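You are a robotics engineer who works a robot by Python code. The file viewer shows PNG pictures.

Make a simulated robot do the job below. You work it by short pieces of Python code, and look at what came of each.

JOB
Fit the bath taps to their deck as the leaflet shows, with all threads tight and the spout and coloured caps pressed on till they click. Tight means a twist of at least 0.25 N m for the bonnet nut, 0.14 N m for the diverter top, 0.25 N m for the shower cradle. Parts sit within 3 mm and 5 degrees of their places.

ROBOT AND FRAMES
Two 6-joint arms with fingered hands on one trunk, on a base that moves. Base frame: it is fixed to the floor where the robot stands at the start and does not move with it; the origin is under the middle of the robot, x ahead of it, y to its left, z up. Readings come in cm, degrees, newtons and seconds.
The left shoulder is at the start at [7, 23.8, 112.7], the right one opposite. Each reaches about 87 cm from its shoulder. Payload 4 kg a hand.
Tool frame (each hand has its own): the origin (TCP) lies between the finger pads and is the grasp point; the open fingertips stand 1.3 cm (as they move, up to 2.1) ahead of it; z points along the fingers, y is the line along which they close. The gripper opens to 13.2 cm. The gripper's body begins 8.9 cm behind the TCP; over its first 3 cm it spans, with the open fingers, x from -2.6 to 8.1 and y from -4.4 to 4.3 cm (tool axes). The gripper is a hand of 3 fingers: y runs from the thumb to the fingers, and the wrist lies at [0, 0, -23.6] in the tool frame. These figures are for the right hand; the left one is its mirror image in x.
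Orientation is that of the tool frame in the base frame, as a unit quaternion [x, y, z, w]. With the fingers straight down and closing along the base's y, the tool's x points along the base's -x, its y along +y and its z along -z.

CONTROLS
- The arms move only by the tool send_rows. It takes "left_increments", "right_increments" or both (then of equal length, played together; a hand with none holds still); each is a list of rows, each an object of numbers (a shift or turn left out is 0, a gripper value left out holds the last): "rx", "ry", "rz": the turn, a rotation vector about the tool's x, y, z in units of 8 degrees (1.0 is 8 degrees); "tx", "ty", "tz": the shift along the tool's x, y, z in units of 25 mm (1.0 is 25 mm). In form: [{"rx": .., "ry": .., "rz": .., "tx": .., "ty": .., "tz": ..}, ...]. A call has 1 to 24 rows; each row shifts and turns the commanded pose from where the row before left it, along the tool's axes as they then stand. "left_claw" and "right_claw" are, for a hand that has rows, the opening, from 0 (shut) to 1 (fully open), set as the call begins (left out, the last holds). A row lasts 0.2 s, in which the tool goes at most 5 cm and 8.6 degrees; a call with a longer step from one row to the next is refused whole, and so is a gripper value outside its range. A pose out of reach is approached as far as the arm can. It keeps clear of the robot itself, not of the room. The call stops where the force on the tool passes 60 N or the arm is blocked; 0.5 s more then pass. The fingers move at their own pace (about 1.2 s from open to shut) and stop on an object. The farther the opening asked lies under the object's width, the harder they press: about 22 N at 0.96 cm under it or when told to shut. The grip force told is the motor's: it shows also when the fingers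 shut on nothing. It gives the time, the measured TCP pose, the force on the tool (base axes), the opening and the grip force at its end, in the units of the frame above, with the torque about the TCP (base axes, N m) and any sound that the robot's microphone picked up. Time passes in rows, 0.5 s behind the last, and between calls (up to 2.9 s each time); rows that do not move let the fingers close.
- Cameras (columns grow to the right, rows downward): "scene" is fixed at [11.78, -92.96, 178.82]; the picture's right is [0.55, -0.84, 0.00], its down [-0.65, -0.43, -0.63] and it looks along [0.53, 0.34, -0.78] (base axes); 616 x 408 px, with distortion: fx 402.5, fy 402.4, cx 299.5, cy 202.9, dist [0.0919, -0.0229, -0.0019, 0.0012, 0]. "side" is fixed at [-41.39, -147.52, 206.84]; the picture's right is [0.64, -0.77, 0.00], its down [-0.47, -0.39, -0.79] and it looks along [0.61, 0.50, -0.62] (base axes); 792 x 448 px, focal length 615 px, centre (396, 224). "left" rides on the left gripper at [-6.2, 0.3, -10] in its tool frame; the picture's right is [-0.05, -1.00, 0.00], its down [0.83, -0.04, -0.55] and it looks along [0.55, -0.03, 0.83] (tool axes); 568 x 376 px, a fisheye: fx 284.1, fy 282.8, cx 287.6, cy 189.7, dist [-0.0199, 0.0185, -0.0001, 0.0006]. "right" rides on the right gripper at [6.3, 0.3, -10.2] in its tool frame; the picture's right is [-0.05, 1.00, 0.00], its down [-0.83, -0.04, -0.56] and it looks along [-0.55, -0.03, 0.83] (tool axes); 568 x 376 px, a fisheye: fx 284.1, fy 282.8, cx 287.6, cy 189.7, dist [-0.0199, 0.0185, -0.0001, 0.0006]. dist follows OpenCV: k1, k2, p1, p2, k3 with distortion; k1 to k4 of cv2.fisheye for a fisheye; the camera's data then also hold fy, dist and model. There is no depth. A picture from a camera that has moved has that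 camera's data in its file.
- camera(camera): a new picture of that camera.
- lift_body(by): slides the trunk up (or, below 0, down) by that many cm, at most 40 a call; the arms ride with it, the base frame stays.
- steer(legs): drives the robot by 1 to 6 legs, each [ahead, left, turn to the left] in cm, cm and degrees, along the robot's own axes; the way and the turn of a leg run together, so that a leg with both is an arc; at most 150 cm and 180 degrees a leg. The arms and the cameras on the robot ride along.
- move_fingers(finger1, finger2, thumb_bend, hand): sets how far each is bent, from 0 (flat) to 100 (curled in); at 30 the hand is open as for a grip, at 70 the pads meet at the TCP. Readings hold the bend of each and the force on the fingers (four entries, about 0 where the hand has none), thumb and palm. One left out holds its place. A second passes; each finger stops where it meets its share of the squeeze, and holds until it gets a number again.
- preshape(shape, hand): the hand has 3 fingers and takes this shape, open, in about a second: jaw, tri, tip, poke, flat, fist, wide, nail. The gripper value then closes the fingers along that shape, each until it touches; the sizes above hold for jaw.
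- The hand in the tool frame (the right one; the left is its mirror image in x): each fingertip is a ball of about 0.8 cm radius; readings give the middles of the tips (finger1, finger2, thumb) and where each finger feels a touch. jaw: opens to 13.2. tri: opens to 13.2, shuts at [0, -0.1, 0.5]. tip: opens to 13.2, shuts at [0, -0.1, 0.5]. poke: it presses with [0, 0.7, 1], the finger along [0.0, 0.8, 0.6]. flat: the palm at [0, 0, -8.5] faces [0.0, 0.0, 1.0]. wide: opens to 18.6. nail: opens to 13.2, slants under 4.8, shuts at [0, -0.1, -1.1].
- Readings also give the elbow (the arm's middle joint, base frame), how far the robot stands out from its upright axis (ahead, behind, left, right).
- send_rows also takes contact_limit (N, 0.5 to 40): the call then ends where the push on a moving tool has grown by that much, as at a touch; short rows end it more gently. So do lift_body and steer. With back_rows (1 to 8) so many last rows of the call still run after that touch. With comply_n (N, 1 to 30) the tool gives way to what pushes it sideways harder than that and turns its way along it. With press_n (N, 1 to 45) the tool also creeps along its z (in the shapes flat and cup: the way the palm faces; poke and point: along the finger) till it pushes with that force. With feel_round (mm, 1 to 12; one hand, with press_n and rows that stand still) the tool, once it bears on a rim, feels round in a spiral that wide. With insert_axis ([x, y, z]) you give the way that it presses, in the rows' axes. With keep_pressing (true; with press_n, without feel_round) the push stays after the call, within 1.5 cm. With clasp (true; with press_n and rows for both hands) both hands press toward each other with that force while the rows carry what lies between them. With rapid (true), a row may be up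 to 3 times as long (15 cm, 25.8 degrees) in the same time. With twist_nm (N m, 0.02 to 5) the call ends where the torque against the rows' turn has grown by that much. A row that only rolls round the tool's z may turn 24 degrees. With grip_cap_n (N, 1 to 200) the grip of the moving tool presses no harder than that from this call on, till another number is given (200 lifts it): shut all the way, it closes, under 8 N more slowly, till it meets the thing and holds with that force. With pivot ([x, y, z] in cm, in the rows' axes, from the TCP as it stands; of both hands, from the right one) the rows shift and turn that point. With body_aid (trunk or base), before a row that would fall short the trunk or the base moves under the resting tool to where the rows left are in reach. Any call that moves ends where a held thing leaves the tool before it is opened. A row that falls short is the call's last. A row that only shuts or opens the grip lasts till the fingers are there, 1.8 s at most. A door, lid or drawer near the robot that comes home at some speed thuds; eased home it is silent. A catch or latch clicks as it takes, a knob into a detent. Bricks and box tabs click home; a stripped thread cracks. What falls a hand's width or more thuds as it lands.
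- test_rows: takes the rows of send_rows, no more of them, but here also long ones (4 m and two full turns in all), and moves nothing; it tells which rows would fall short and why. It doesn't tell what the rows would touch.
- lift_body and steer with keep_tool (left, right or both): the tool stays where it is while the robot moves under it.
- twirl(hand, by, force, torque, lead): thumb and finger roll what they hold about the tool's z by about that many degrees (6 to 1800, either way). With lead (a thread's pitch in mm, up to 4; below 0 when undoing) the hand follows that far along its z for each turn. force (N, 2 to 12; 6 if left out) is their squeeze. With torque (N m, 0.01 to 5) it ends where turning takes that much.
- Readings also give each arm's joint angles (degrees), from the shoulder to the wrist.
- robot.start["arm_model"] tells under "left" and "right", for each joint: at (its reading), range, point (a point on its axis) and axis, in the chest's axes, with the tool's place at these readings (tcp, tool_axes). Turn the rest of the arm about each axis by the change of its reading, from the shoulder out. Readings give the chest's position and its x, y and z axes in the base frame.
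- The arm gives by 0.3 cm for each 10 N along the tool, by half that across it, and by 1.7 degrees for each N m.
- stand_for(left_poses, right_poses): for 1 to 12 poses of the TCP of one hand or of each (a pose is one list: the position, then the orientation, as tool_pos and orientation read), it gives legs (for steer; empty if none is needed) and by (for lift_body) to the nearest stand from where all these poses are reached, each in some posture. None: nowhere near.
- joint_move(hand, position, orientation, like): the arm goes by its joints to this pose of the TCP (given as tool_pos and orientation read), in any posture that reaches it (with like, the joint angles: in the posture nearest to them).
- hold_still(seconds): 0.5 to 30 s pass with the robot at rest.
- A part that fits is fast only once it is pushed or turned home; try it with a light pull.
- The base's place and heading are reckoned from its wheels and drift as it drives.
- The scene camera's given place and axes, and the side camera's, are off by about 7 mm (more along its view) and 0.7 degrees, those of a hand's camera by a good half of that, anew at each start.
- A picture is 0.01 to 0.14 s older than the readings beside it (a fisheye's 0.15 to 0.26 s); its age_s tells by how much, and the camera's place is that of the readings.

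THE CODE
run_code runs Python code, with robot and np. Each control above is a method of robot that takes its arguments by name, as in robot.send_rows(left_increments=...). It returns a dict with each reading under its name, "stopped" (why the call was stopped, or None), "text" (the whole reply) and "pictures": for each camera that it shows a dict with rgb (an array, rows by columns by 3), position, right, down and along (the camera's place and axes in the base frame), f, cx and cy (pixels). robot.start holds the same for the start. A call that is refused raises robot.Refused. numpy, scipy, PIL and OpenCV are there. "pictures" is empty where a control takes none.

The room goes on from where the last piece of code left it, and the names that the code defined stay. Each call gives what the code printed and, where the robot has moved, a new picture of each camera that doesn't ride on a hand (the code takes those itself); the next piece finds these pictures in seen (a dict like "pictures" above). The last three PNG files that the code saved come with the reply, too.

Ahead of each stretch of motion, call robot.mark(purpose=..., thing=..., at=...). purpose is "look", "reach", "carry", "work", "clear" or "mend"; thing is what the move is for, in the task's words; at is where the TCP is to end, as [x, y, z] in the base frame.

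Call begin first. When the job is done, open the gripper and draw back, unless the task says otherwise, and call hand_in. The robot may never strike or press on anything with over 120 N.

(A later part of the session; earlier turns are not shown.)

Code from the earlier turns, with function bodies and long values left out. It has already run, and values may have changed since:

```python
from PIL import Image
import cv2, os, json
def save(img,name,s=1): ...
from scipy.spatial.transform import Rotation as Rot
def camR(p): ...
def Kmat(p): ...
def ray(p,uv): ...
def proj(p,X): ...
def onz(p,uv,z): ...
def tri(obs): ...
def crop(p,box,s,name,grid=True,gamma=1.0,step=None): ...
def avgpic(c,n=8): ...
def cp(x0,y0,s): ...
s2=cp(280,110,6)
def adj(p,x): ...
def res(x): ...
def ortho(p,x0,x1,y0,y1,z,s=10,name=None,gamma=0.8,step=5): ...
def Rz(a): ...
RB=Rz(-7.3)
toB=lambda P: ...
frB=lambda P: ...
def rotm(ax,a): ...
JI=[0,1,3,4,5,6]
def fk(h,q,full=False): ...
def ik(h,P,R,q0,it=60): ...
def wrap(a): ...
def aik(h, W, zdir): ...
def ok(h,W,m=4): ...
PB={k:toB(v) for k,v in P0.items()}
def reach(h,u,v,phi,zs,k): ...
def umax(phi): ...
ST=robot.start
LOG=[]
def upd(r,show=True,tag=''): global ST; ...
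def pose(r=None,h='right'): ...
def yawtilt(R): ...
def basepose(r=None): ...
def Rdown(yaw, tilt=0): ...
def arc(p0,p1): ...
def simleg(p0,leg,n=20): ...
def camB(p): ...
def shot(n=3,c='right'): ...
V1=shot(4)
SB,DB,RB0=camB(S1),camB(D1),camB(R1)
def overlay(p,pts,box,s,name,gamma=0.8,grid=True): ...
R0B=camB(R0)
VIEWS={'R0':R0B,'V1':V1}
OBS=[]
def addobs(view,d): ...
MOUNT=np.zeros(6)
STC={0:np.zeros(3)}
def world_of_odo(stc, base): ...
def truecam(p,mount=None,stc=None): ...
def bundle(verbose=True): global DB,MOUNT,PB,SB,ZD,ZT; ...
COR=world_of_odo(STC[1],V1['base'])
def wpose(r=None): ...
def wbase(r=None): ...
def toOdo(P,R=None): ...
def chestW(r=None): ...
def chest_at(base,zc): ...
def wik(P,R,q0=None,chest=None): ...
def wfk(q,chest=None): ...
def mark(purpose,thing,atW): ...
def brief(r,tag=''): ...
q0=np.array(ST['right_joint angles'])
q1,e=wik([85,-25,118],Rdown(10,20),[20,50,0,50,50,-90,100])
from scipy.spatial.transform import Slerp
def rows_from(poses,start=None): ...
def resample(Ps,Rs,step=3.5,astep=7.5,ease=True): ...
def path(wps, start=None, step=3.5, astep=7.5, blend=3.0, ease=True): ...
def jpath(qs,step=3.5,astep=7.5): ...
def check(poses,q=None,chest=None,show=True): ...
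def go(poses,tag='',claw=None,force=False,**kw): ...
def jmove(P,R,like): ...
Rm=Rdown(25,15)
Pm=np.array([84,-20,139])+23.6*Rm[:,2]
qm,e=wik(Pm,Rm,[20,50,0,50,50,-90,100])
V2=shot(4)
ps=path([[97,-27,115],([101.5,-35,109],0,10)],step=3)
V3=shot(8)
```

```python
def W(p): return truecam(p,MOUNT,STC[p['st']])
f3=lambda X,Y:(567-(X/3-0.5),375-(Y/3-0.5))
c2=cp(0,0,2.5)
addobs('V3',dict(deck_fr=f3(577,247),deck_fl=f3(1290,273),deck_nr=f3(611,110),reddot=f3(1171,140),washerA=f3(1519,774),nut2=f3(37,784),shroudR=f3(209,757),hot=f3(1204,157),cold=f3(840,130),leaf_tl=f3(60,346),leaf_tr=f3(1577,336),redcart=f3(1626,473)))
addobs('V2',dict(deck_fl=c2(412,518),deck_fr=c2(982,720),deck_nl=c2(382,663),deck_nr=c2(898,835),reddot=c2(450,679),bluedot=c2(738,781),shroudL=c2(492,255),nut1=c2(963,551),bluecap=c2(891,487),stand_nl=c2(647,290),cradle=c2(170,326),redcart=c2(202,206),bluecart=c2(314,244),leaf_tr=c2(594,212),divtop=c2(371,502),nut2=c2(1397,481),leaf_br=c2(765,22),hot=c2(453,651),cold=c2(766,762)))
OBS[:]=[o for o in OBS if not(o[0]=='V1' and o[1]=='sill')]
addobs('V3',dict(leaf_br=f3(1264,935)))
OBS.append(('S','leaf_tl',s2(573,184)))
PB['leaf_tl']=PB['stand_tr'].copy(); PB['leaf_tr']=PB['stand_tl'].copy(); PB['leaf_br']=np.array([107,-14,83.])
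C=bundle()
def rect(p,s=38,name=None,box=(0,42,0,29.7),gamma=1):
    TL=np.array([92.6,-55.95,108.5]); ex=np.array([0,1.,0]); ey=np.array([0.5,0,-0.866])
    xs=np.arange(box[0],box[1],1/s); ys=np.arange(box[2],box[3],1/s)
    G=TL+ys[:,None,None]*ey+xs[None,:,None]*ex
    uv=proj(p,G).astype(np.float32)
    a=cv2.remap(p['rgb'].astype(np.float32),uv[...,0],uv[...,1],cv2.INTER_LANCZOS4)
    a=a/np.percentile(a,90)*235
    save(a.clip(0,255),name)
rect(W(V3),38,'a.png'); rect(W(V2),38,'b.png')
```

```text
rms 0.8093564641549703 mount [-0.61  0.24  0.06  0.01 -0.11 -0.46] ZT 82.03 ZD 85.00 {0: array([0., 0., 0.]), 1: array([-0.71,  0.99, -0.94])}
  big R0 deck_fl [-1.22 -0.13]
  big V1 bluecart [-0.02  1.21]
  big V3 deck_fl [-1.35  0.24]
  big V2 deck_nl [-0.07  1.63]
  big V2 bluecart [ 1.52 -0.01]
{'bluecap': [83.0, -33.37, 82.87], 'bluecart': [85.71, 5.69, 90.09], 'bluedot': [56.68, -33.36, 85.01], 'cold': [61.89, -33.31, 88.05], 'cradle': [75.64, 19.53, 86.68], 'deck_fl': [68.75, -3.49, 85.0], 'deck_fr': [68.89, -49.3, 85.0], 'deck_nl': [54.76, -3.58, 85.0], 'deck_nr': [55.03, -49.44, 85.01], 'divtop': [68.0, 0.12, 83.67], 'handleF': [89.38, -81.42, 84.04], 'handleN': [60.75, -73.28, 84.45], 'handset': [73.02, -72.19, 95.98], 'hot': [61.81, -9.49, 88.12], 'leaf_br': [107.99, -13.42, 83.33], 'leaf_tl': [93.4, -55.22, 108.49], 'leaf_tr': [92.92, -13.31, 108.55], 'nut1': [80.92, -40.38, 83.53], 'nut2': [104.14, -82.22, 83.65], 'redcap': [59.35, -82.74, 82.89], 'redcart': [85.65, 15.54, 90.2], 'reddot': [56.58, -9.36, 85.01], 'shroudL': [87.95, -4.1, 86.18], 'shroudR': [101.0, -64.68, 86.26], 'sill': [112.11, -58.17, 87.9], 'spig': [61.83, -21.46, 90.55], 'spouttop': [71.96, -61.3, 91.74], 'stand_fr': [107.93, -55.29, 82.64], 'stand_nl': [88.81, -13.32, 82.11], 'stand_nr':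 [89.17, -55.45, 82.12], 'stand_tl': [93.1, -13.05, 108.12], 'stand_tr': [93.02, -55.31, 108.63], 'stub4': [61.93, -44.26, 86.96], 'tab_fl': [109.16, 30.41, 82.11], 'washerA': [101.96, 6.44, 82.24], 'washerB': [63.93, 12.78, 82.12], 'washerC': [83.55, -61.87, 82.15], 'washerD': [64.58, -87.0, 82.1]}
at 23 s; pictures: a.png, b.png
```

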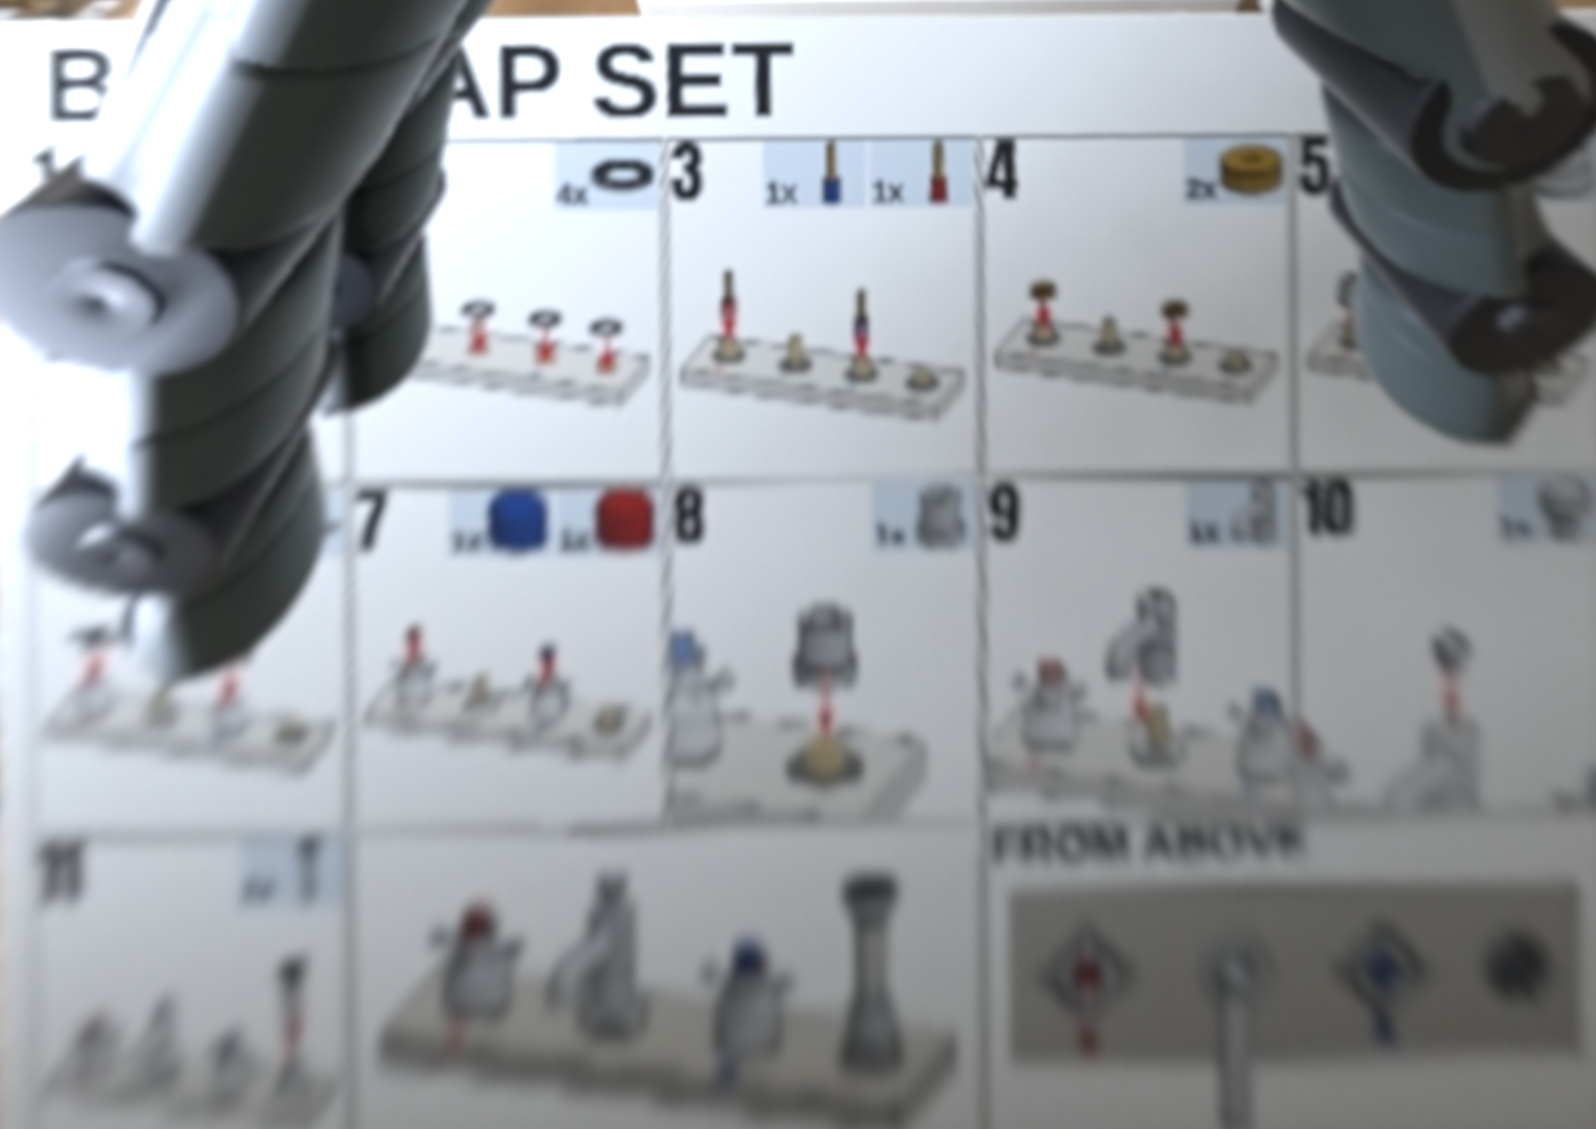

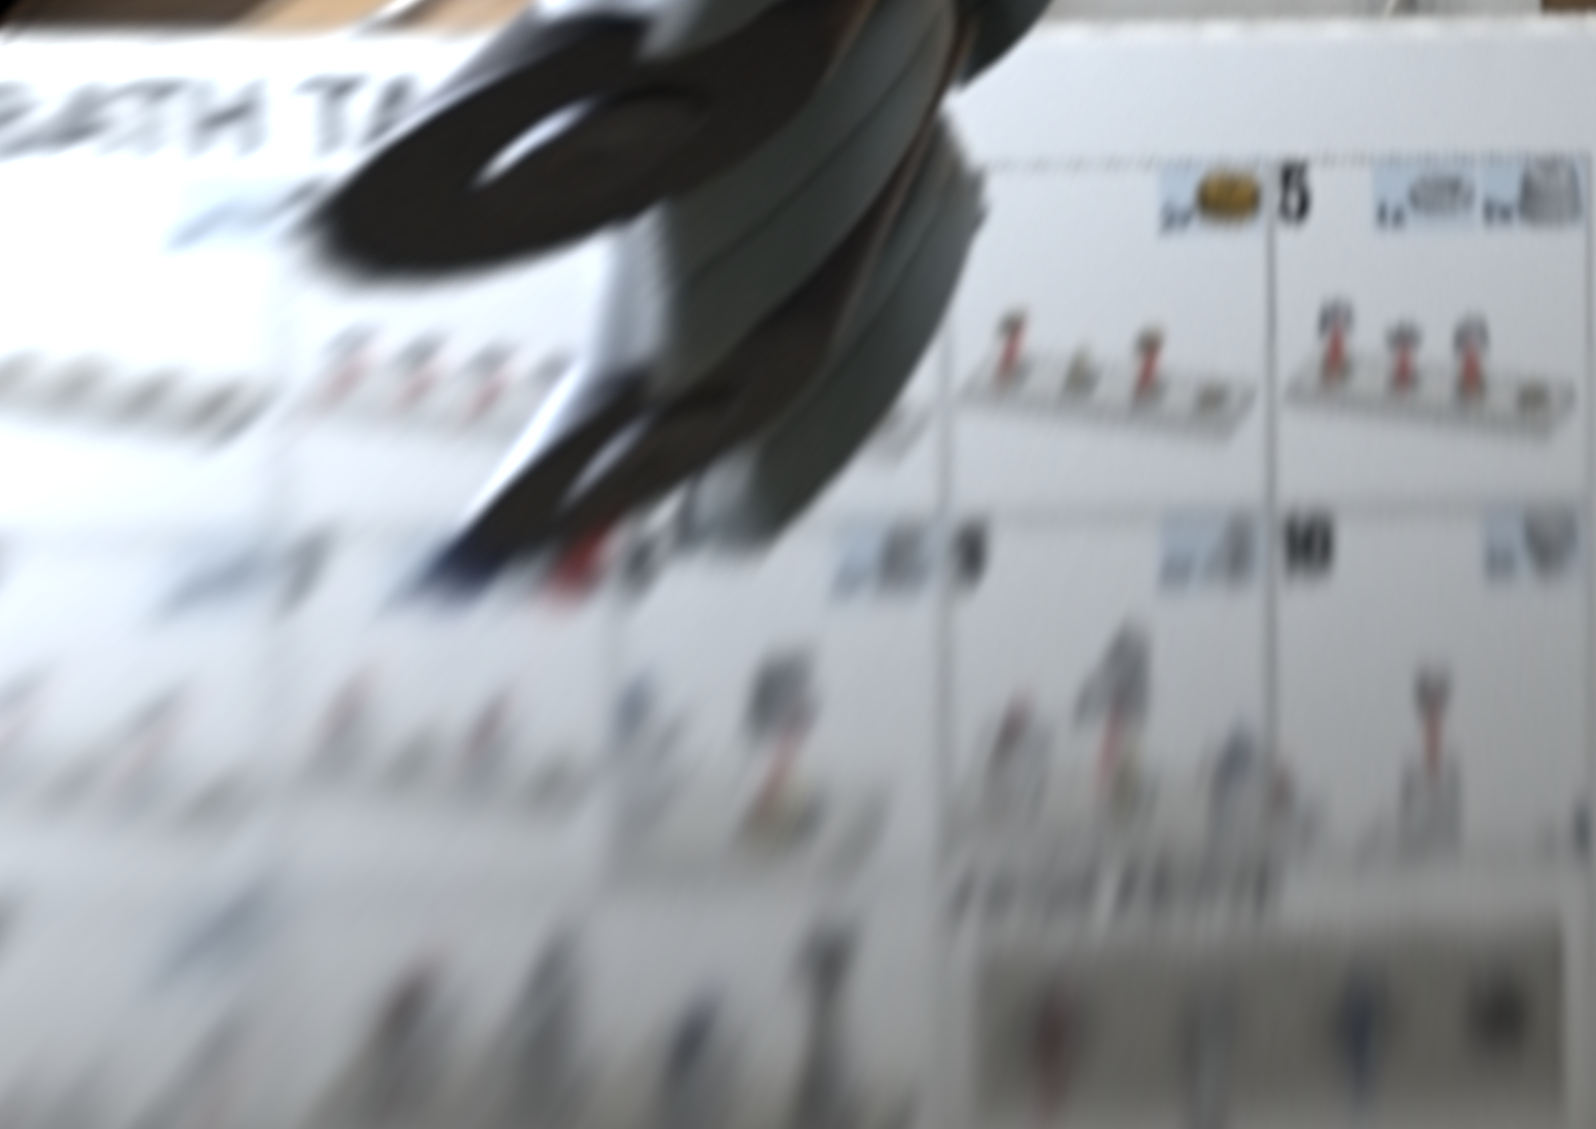

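```python
COR=world_of_odo(STC[1],V1['base'])
r=robot.camera(camera='right'); print(r.keys()); print(r['text'][:300])
pA=PB['washerA']
ims=[ortho(W(V3),pA[0]-5,pA[0]+5,pA[1]-5,pA[1]+5,pA[2],50,None,0.6,1),
ortho(W(V2),pA[0]-5,pA[0]+5,pA[1]-5,pA[1]+5,pA[2],50,None,0.6,1)]
for k in ['washerB','washerC','washerD']:
    q=PB[k]; ims.append(ortho(SB,q[0]-5,q[0]+5,q[1]-5,q[1]+5,q[2],50,None,0.8,1))
q=PB['washerB']; ims.append(ortho(W(V1),q[0]-5,q[0]+5,q[1]-5,q[1]+5,q[2],50,None,0.8,1))
def sheet(ims,name,n=3):
    w=max(i.width for i in ims); h=max(i.height for i in ims)
    S=Image.new('RGB',(w*min(n,len(ims)),h*int(np.ceil(len(ims)/n))))
    for i,m in enumerate(ims): S.paste(m,(w*(i%n),h*(i//n)))
    S.save(name)
sheet(ims,'a.png')
crop(V3['rgb'][::-1,::-1],(290,275,440,325),11,'b.png',gamma=0.9,grid=False)
```

```text
dict_keys(['stopped', 'text', 'taken', 'pictures'])
taken
at 23 s; pictures: a.png, b.png
```

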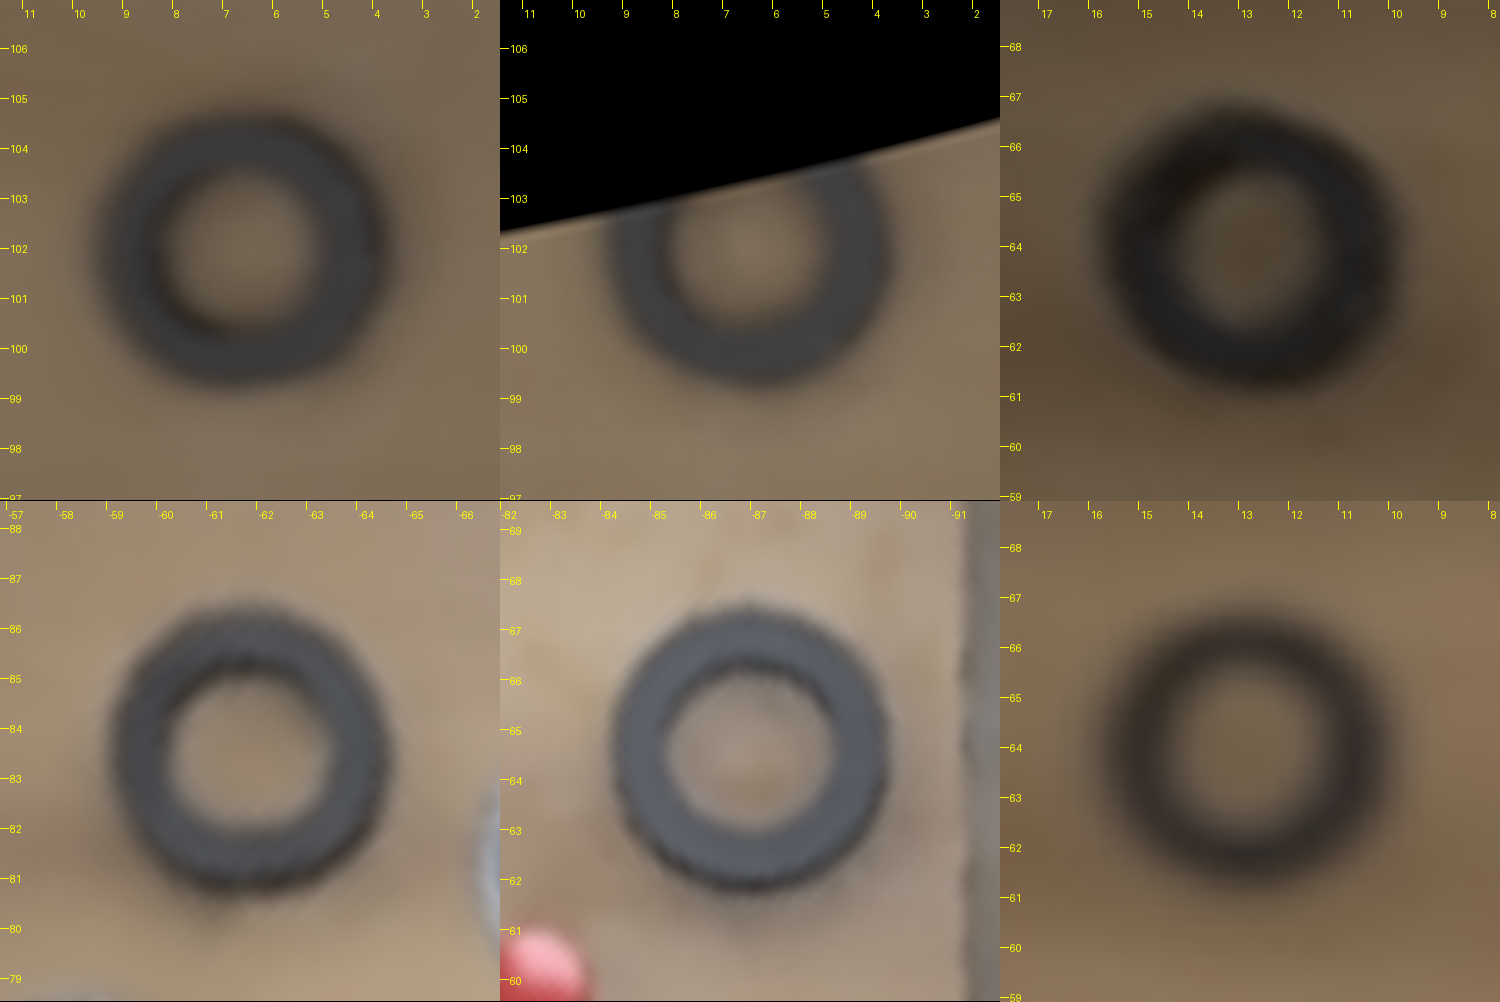

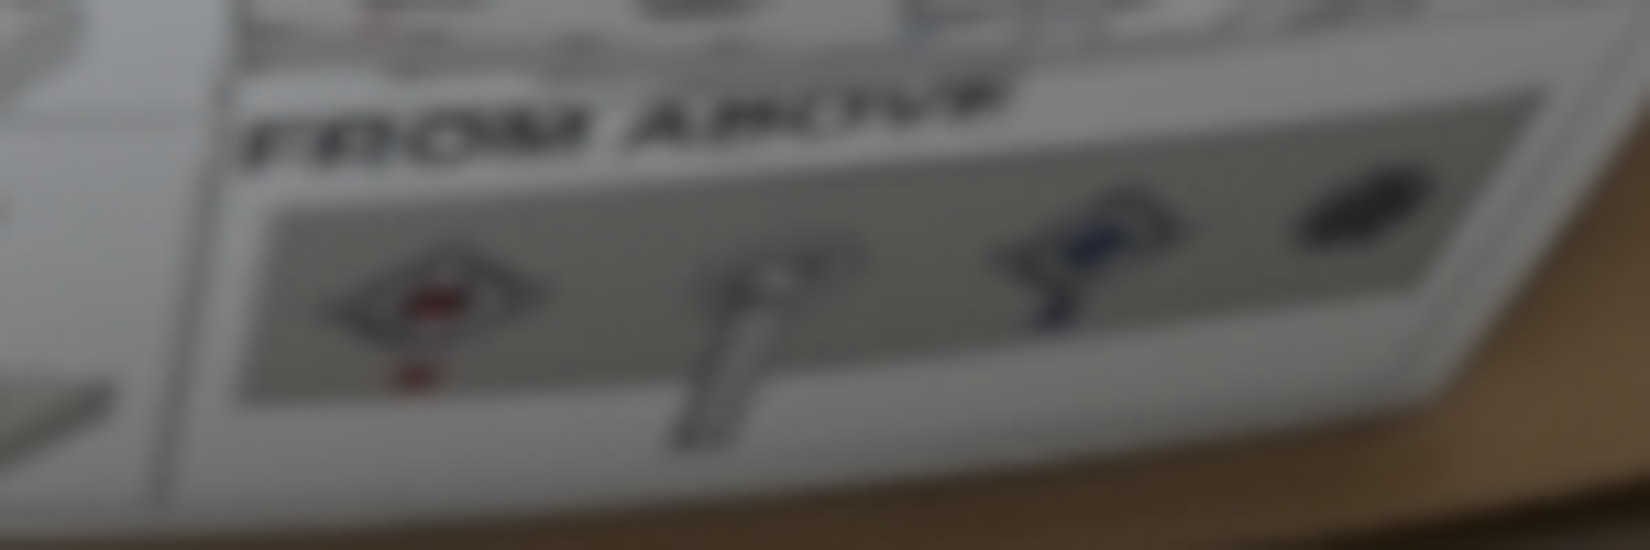

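```python
# nominal camera mount, to get the tool pose that goes with each picture
Pt,Rt=pose(robot.start); p0=camB(robot.start['pictures']['right']) if 'right' in robot.start['pictures'] else R0B
NM_t=Rt.T@(p0['position']-Pt); NM_R=Rt.T@camR(p0).T
print(NM_t,NM_R)
STN=1
def shot(n=3,c='right',name=None):
    ps=[robot.camera(camera=c)['pictures'][c] for _ in range(n)]
    p=camB(ps[-1]); p['rgb']=np.mean([q['rgb'].astype(np.float32) for q in ps],0)
    Rt=camR(p).T@np.linalg.inv(NM_R); u_,_,vt=np.linalg.svd(Rt); Rt=u_@vt
    p['tool']=(p['position']-Rt@NM_t,Rt); p['base']=basepose(); p['st']=STN; p['tips']=np.array(ST['right_fingertips'])
    d=p['tool'][0]-pose()[0]
    if np.abs(d).max()>0.05: print('tool at picture differs by',d)
    if name: VIEWS[name]=p
    return p
mark('reach','washer',[83.5,-61.9,83])
r=upd(robot.preshape(shape='nail',hand='right')); print(r['right_fingertips'],r['right_bend'])
V4=shot(4,name='V4')
r=upd(robot.lift_body(by=4.4))
V5=shot(4,name='V5')
rect(W(V5),30,'a.png'); save(V4['rgb'][::-1,::-1],'b.png',2)
ps=path([[94,-28,114.5],([84,-26,112],60,5)],step=3.5); check(ps)
```

```text
[  6.24   0.09 -10.18] [[-0.05 -0.83 -0.56]
 [ 1.   -0.04 -0.03]
 [-0.   -0.56  0.83]]
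 t23.6 P [101.16 -33.31 109.99] yaw 2.4 tilt 10.2 F [ 0.58 -0.63  0.  ] M [-0.01 -0.    0.02] w 13.17 gf 0.1 q [-18, 88, 0, 59, 88, -68, 148] base [ 22.16 -67.79  90.26] zc 144.1 STOP: None
[[1.25, 7.45, 0.53], [-1.2, 7.46, 0.49], [-0.05, -7.48, 0.44]] [30.0, 30.0, 30.0]
tool at picture differs by [ 0.13 -0.35  0.06]
 t24.7 P [101.16 -33.23 114.32] yaw 2.4 tilt 10.1 F [-0.91 -0.02  0.2 ] M [-0.    0.01  0.  ] w 13.17 gf 0.2 q [-18, 88, 0, 59, 89, -68, 148] base [ 22.16 -67.79  90.26] zc 148.2 STOP: None
tool at picture differs by [ 0.15 -0.31 -0.  ]
check n 9 err 0.01 qmin [-12.  79.  60.  78. -75. 116.] qmax [ -7.  84.  85.  82. -72. 146.] qend [-10.  79.  85.  78. -75. 116.] elbow zmin 142
at 25 s; pictures: scene, side, a.png, b.png
```

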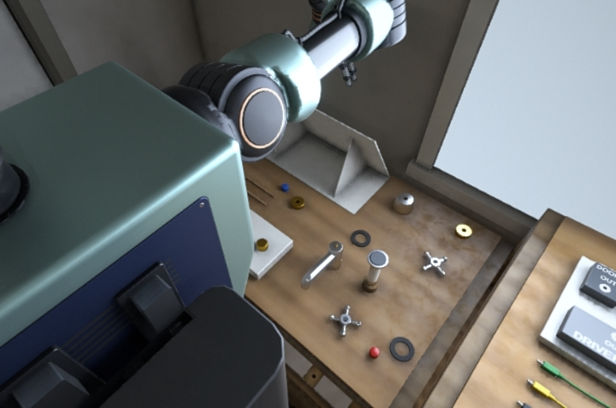

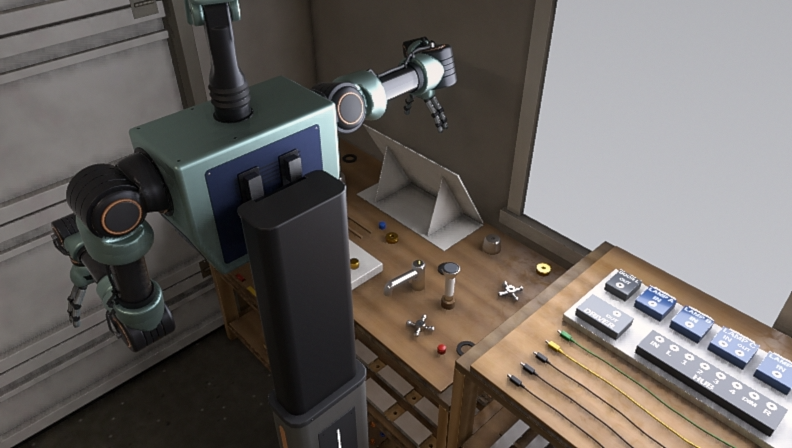

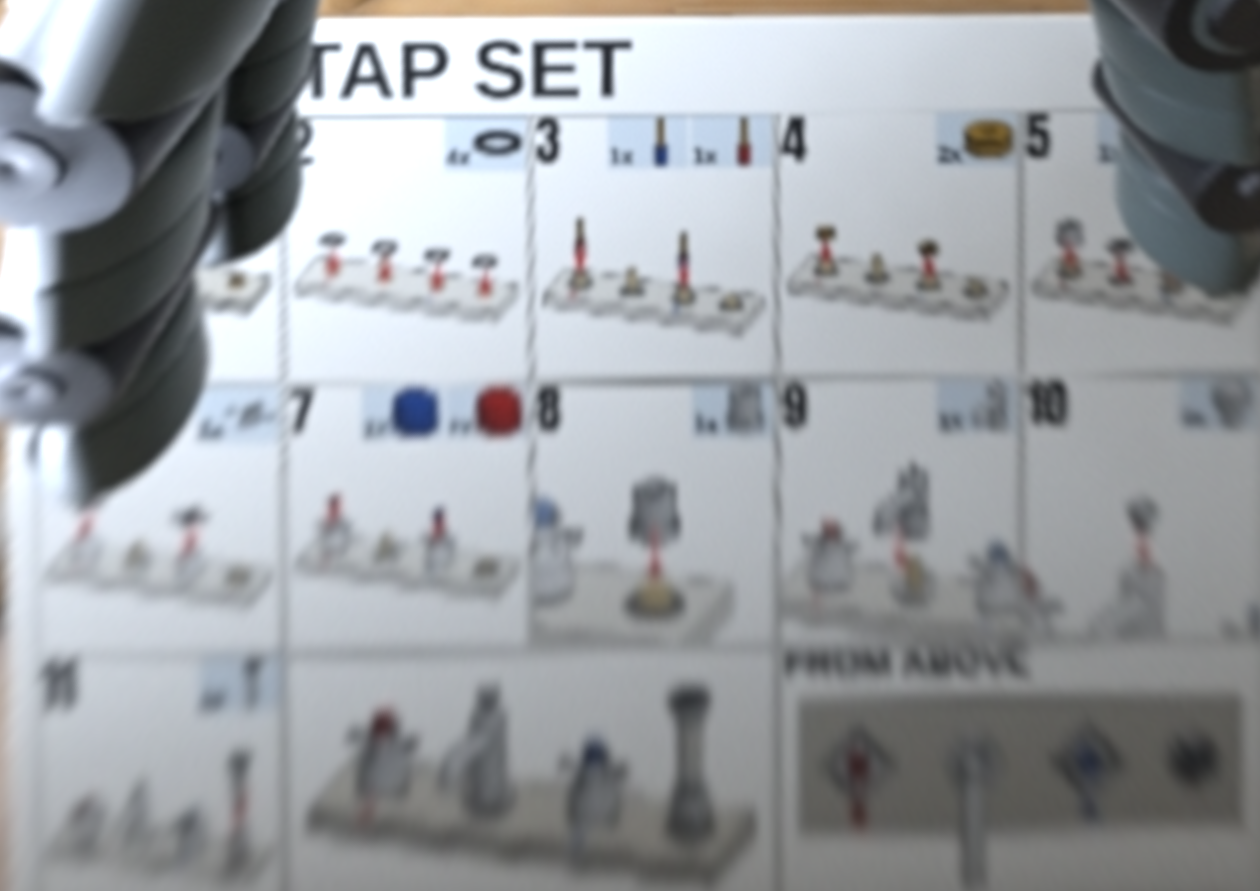

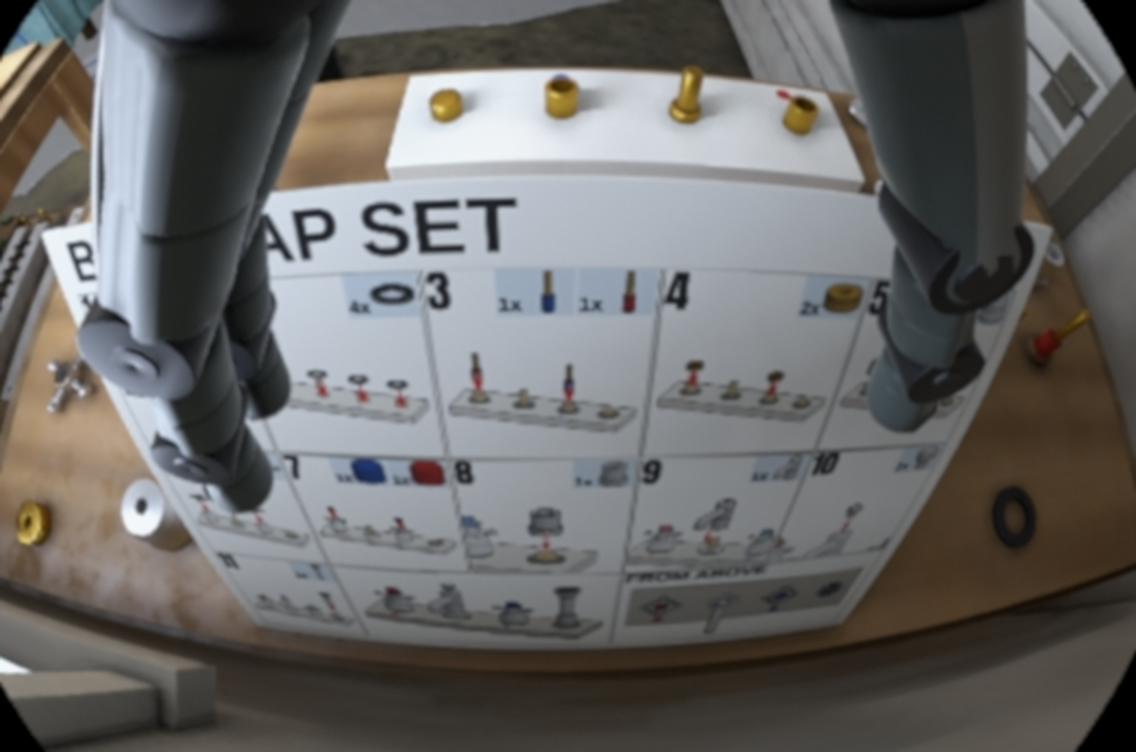

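```python
np.set_printoptions(precision=3)
for i,r in enumerate(LOG): print(i,r['time'],r['right_tool_pos'],r['right_orientation'],r['right_joint angles'],r['chest position'])
for nm,p,r in [('R0',R0B,robot.start),('V1',V1,LOG[1]),('V2',V2,LOG[2]),('V3',V3,LOG[3]),('V4',V4,LOG[4]),('V5',V5,LOG[5])]:
    P,R=pose(r); print(nm,R.T@(p['position']-P),np.degrees(Rot.from_matrix((R.T@camR(p).T)@np.linalg.inv(NM_R)).as_rotvec()),p['position'])
for i in range(3):
    p=robot.camera(camera='right')['pictures']['right']; print(p['position'],p['along'])
np.set_printoptions(precision=2)
```

```text
0 6.5 [53.4, -48.97, 110.87] [-0.667, 0.745, 0.0, -0.002] [41.5, 106.9, 0.0, 131.6, -50.0, 110.5, 132.7] [14.26, -70.74, 112.72]
1 10.8 [53.39, -49.03, 141.74] [-0.667, 0.745, 0.0, -0.002] [41.4, 107.3, 0.0, 131.5, -49.8, 110.3, 132.4] [14.29, -70.69, 143.56]
2 20.5 [87.17, -28.83, 116.27] [0.978, 0.161, 0.131, -0.021] [31.8, 57.0, 0.0, 69.2, 37.8, -98.4, 134.0] [14.29, -70.66, 143.93]
3 22.7 [96.39, -45.43, 110.07] [0.995, -0.034, 0.089, 0.001] [-17.7, 87.9, 0.0, 59.0, 88.7, -67.9, 148.2] [14.28, -70.62, 144.08]
4 23.6 [96.28, -45.61, 109.99] [0.995, -0.034, 0.089, 0.003] [-17.6, 87.9, 0.0, 59.1, 88.5, -68.1, 148.4] [14.28, -70.66, 144.07]
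5 24.7 [96.29, -45.53, 114.32] [0.996, -0.034, 0.088, 0.003] [-18.1, 88.4, 0.0, 59.2, 89.1, -68.0, 148.4] [14.34, -70.66, 148.17]
R0 [  6.24   0.09 -10.18] [-0.  0.  0.] [ 24.221 -33.645 120.99 ]
V1 [  6.285   0.36  -10.14 ] [ 0.173  0.015 -0.039] [ 58.961 -48.108 151.9  ]
V2 [  6.544   0.446 -10.114] [-0.115  0.073 -0.005] [ 93.601 -16.309 127.75 ]
V3 [  6.428   0.569 -10.174] [0.067 0.069 0.047] [105.932 -33.159 121.22 ]
V4 [  6.347   0.458 -10.226] [0.045 0.045 0.017] [105.746 -33.203 121.18 ]
V5 [  6.359   0.415 -10.162] [0.03  0.052 0.008] [105.79  -33.076 125.44 ]
[100.73 -46.25 125.44] [-0.398  0.056 -0.916]
[100.73 -46.25 125.44] [-0.398  0.056 -0.916]
[100.73 -46.25 125.44] [-0.398  0.056 -0.916]
at 25 s; pictures: none, as the robot has not moved
```

```python
NM_t=np.array([6.34,0.36,-10.17]); NM_R=Rot.from_rotvec(np.radians([0.03,0.04,0])).as_matrix()@NM_R
u_,_,vt=np.linalg.svd(NM_R); NM_R=u_@vt
def fuse(p,r):
    P,R=pose(r); Rc=camR(p).T@NM_R.T; u_,_,vt=np.linalg.svd(Rc); Rc=u_@vt
    Pc=p['position']-Rc@NM_t
    Rm=Rot.from_matrix([R,Rc]).mean().as_matrix(); p['tool']=((P+Pc)/2,Rm); return Pc-P
for p,r in [(R0B,robot.start),(V1,LOG[1]),(V2,LOG[2]),(V3,LOG[3]),(V4,LOG[4]),(V5,LOG[5])]: fuse(p,r)
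def shot(n=3,name=None):
    ps=[robot.camera(camera='right')['pictures']['right'] for _ in range(n)]
    p=camB(ps[-1]); p['rgb']=np.mean([q['rgb'].astype(np.float32) for q in ps],0)
    d=fuse(p,ST); p['base']=basepose(); p['st']=STN; p['tips']=np.array(ST['right_fingertips']); p['cor']=COR
    if np.abs(d).max()>0.35: print('tool at picture differs by',d)
    if name: VIEWS[name]=p
    return p
def cam_at(p,Pt,Rt,mount=None):
    mount=MOUNT if mount is None else mount
    q=dict(p); q['position']=Pt+Rt@(NM_t+mount[:3]); Rc=Rt@Rot.from_rotvec(np.radians(mount[3:])).as_matrix()@NM_R
    q['right'],q['down'],q['along']=Rc.T; q['Pt'],q['Rt']=Pt,Rt; return q
def truecam(p,mount=None,stc=None,dp=None):
    Pt,Rt=p['tool']
    if dp is not None: Pt=Pt+dp[:3]; Rt=Rot.from_rotvec(np.radians(dp[3:])).as_matrix()@Rt
    if stc is not None: R,t=world_of_odo(stc,p['base']); Pt,Rt=R@Pt+t,R@Rt
    return cam_at(p,Pt,Rt,mount)
def W(p):
    if 'cor' in p: R,t=p['cor']; return cam_at(p,R@p['tool'][0]+t,R@p['tool'][1])
    return truecam(p,MOUNT,STC[p['st']])
def T(p): return cam_at(p,np.zeros(3),np.eye(3))
def drive(u,v,phi=90,**kw):
    global STN
    r=upd(robot.steer(legs=[arc(wbase(),[u,v,phi])],**kw),tag='drive'); STN+=1
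    return r
def claw_for(w): return float(np.clip(w/13.2,0,1))
ps=path([[94,-27,114.5],([83,-23,111],70,5)],step=3.5); check(ps)
r=go(ps,claw=claw_for(7.2)); print(r['right_fingertips'],r['right_bend'])
drive(23.8,-94)
V6=shot(4,'V6'); overlay(W(V6),PB,(0,0,568,376),2.8,'a.png')
```

```text
check n 11 err 0.01 qmin [ -8.  64.  59.  62. -87. 101.] qmax [  7.  83.  80.  79. -74. 145.] qend [  7.  64.  80.  62. -87. 101.] elbow zmin 135
 t27.5 P [ 83.15 -23.2  111.05] yaw 70.0 tilt 4.8 F [-0.63  0.22  0.3 ] M [ 0.02 -0.01  0.  ] w 7.18 gf 0.1 q [5, 66, 0, 81, 64, -87, 102] base [ 22.16 -67.79  90.26] zc 147.9 STOP: None
    right joints allow a turn about the tool's z of : [70.0, -270.0]
[[1.18, 4.37, 0.45], [-1.24, 4.27, 0.39], [-0.03, -4.41, 0.35]] [49.0, 49.0, 48.0]
drive t30.0 P [ 85.18 -50.1  111.21] yaw 69.3 tilt 4.8 F [0.48 0.16 1.1 ] M [-0.01 -0.01 -0.03] w 7.18 gf 0.1 q [6, 66, 0, 81, 64, -87, 102] base [ 24.12 -93.57  89.46] zc 148.0 STOP: None
at 30 s; pictures: scene, side, a.png
```

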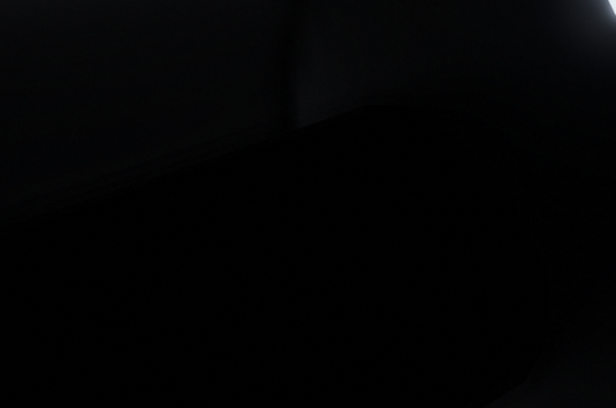

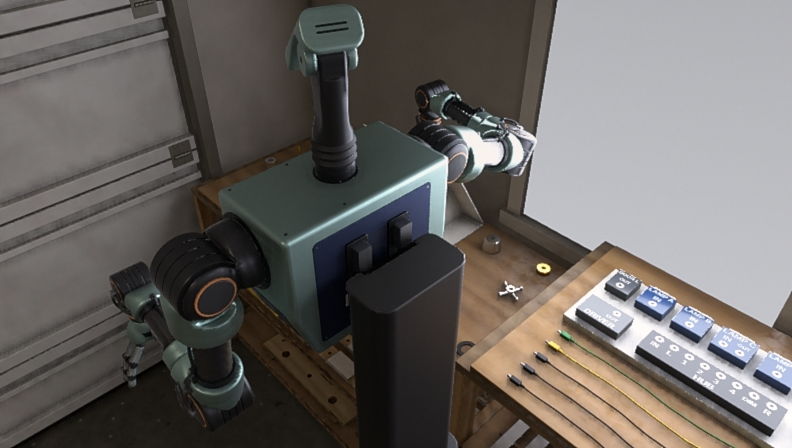

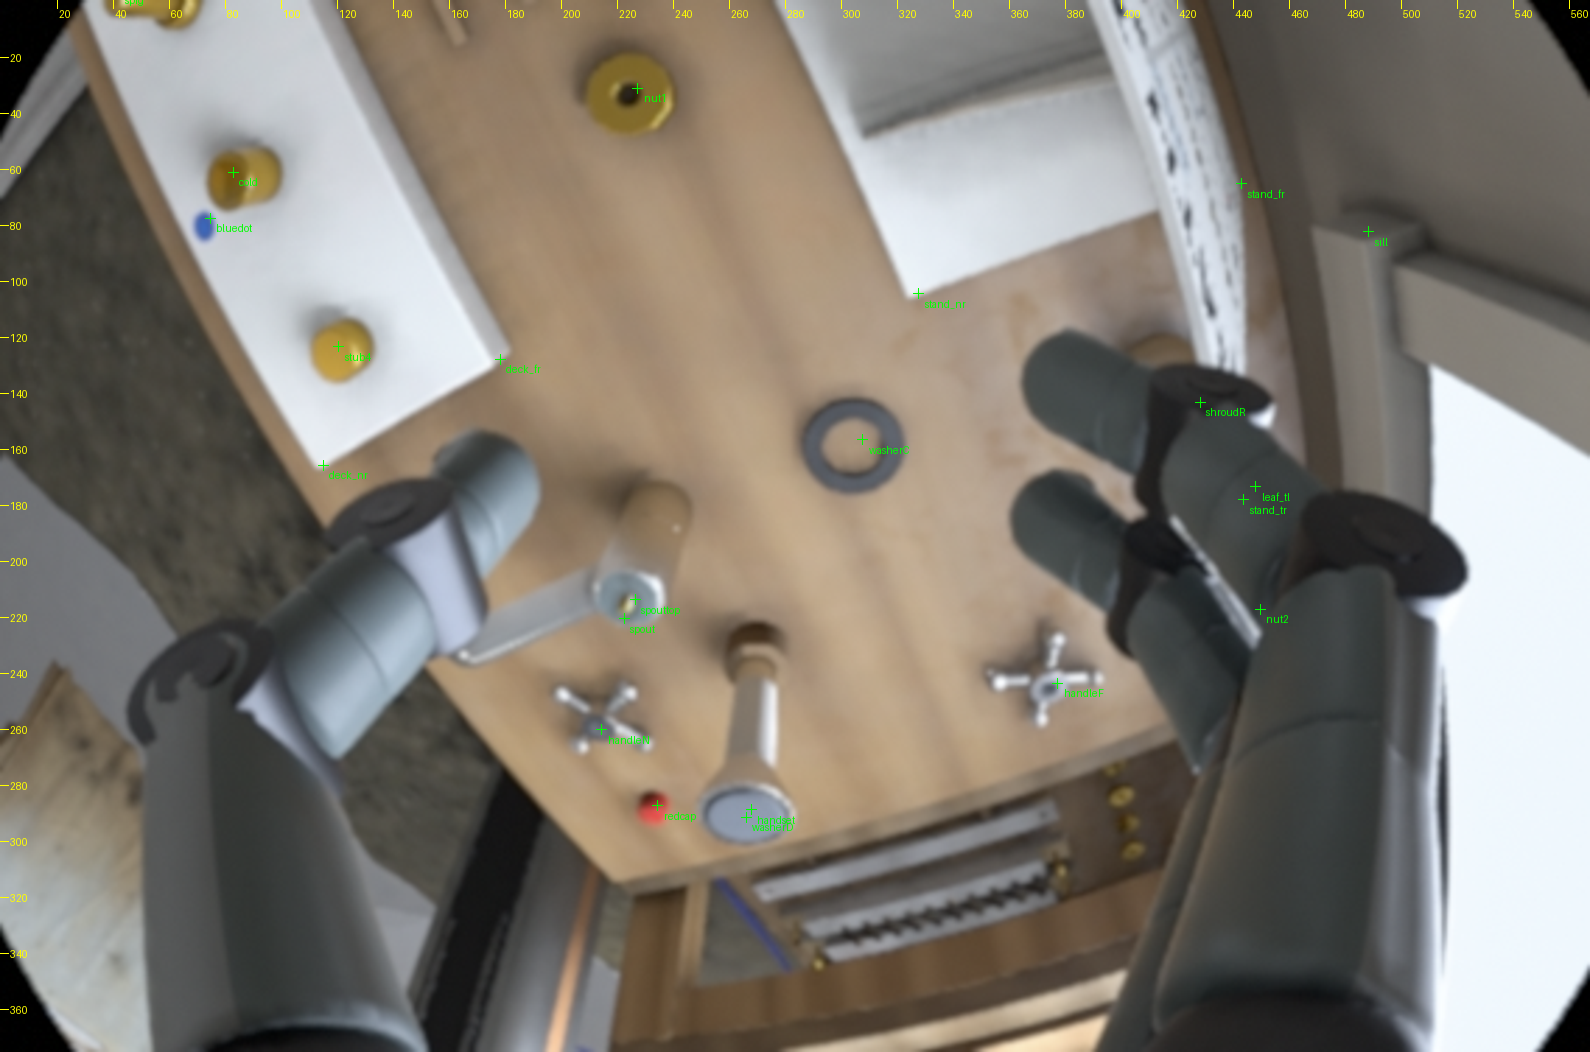

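```python
crop(V6,(50,0,340,190),6,'a.png',step=10)
crop(V6,(150,160,420,330),6,'b.png',step=10)
crop(V5,(120,0,568,376),4,'c.png',step=20,gamma=0.8)
```

```text
at 30 s; pictures: a.png, b.png, c.png
```

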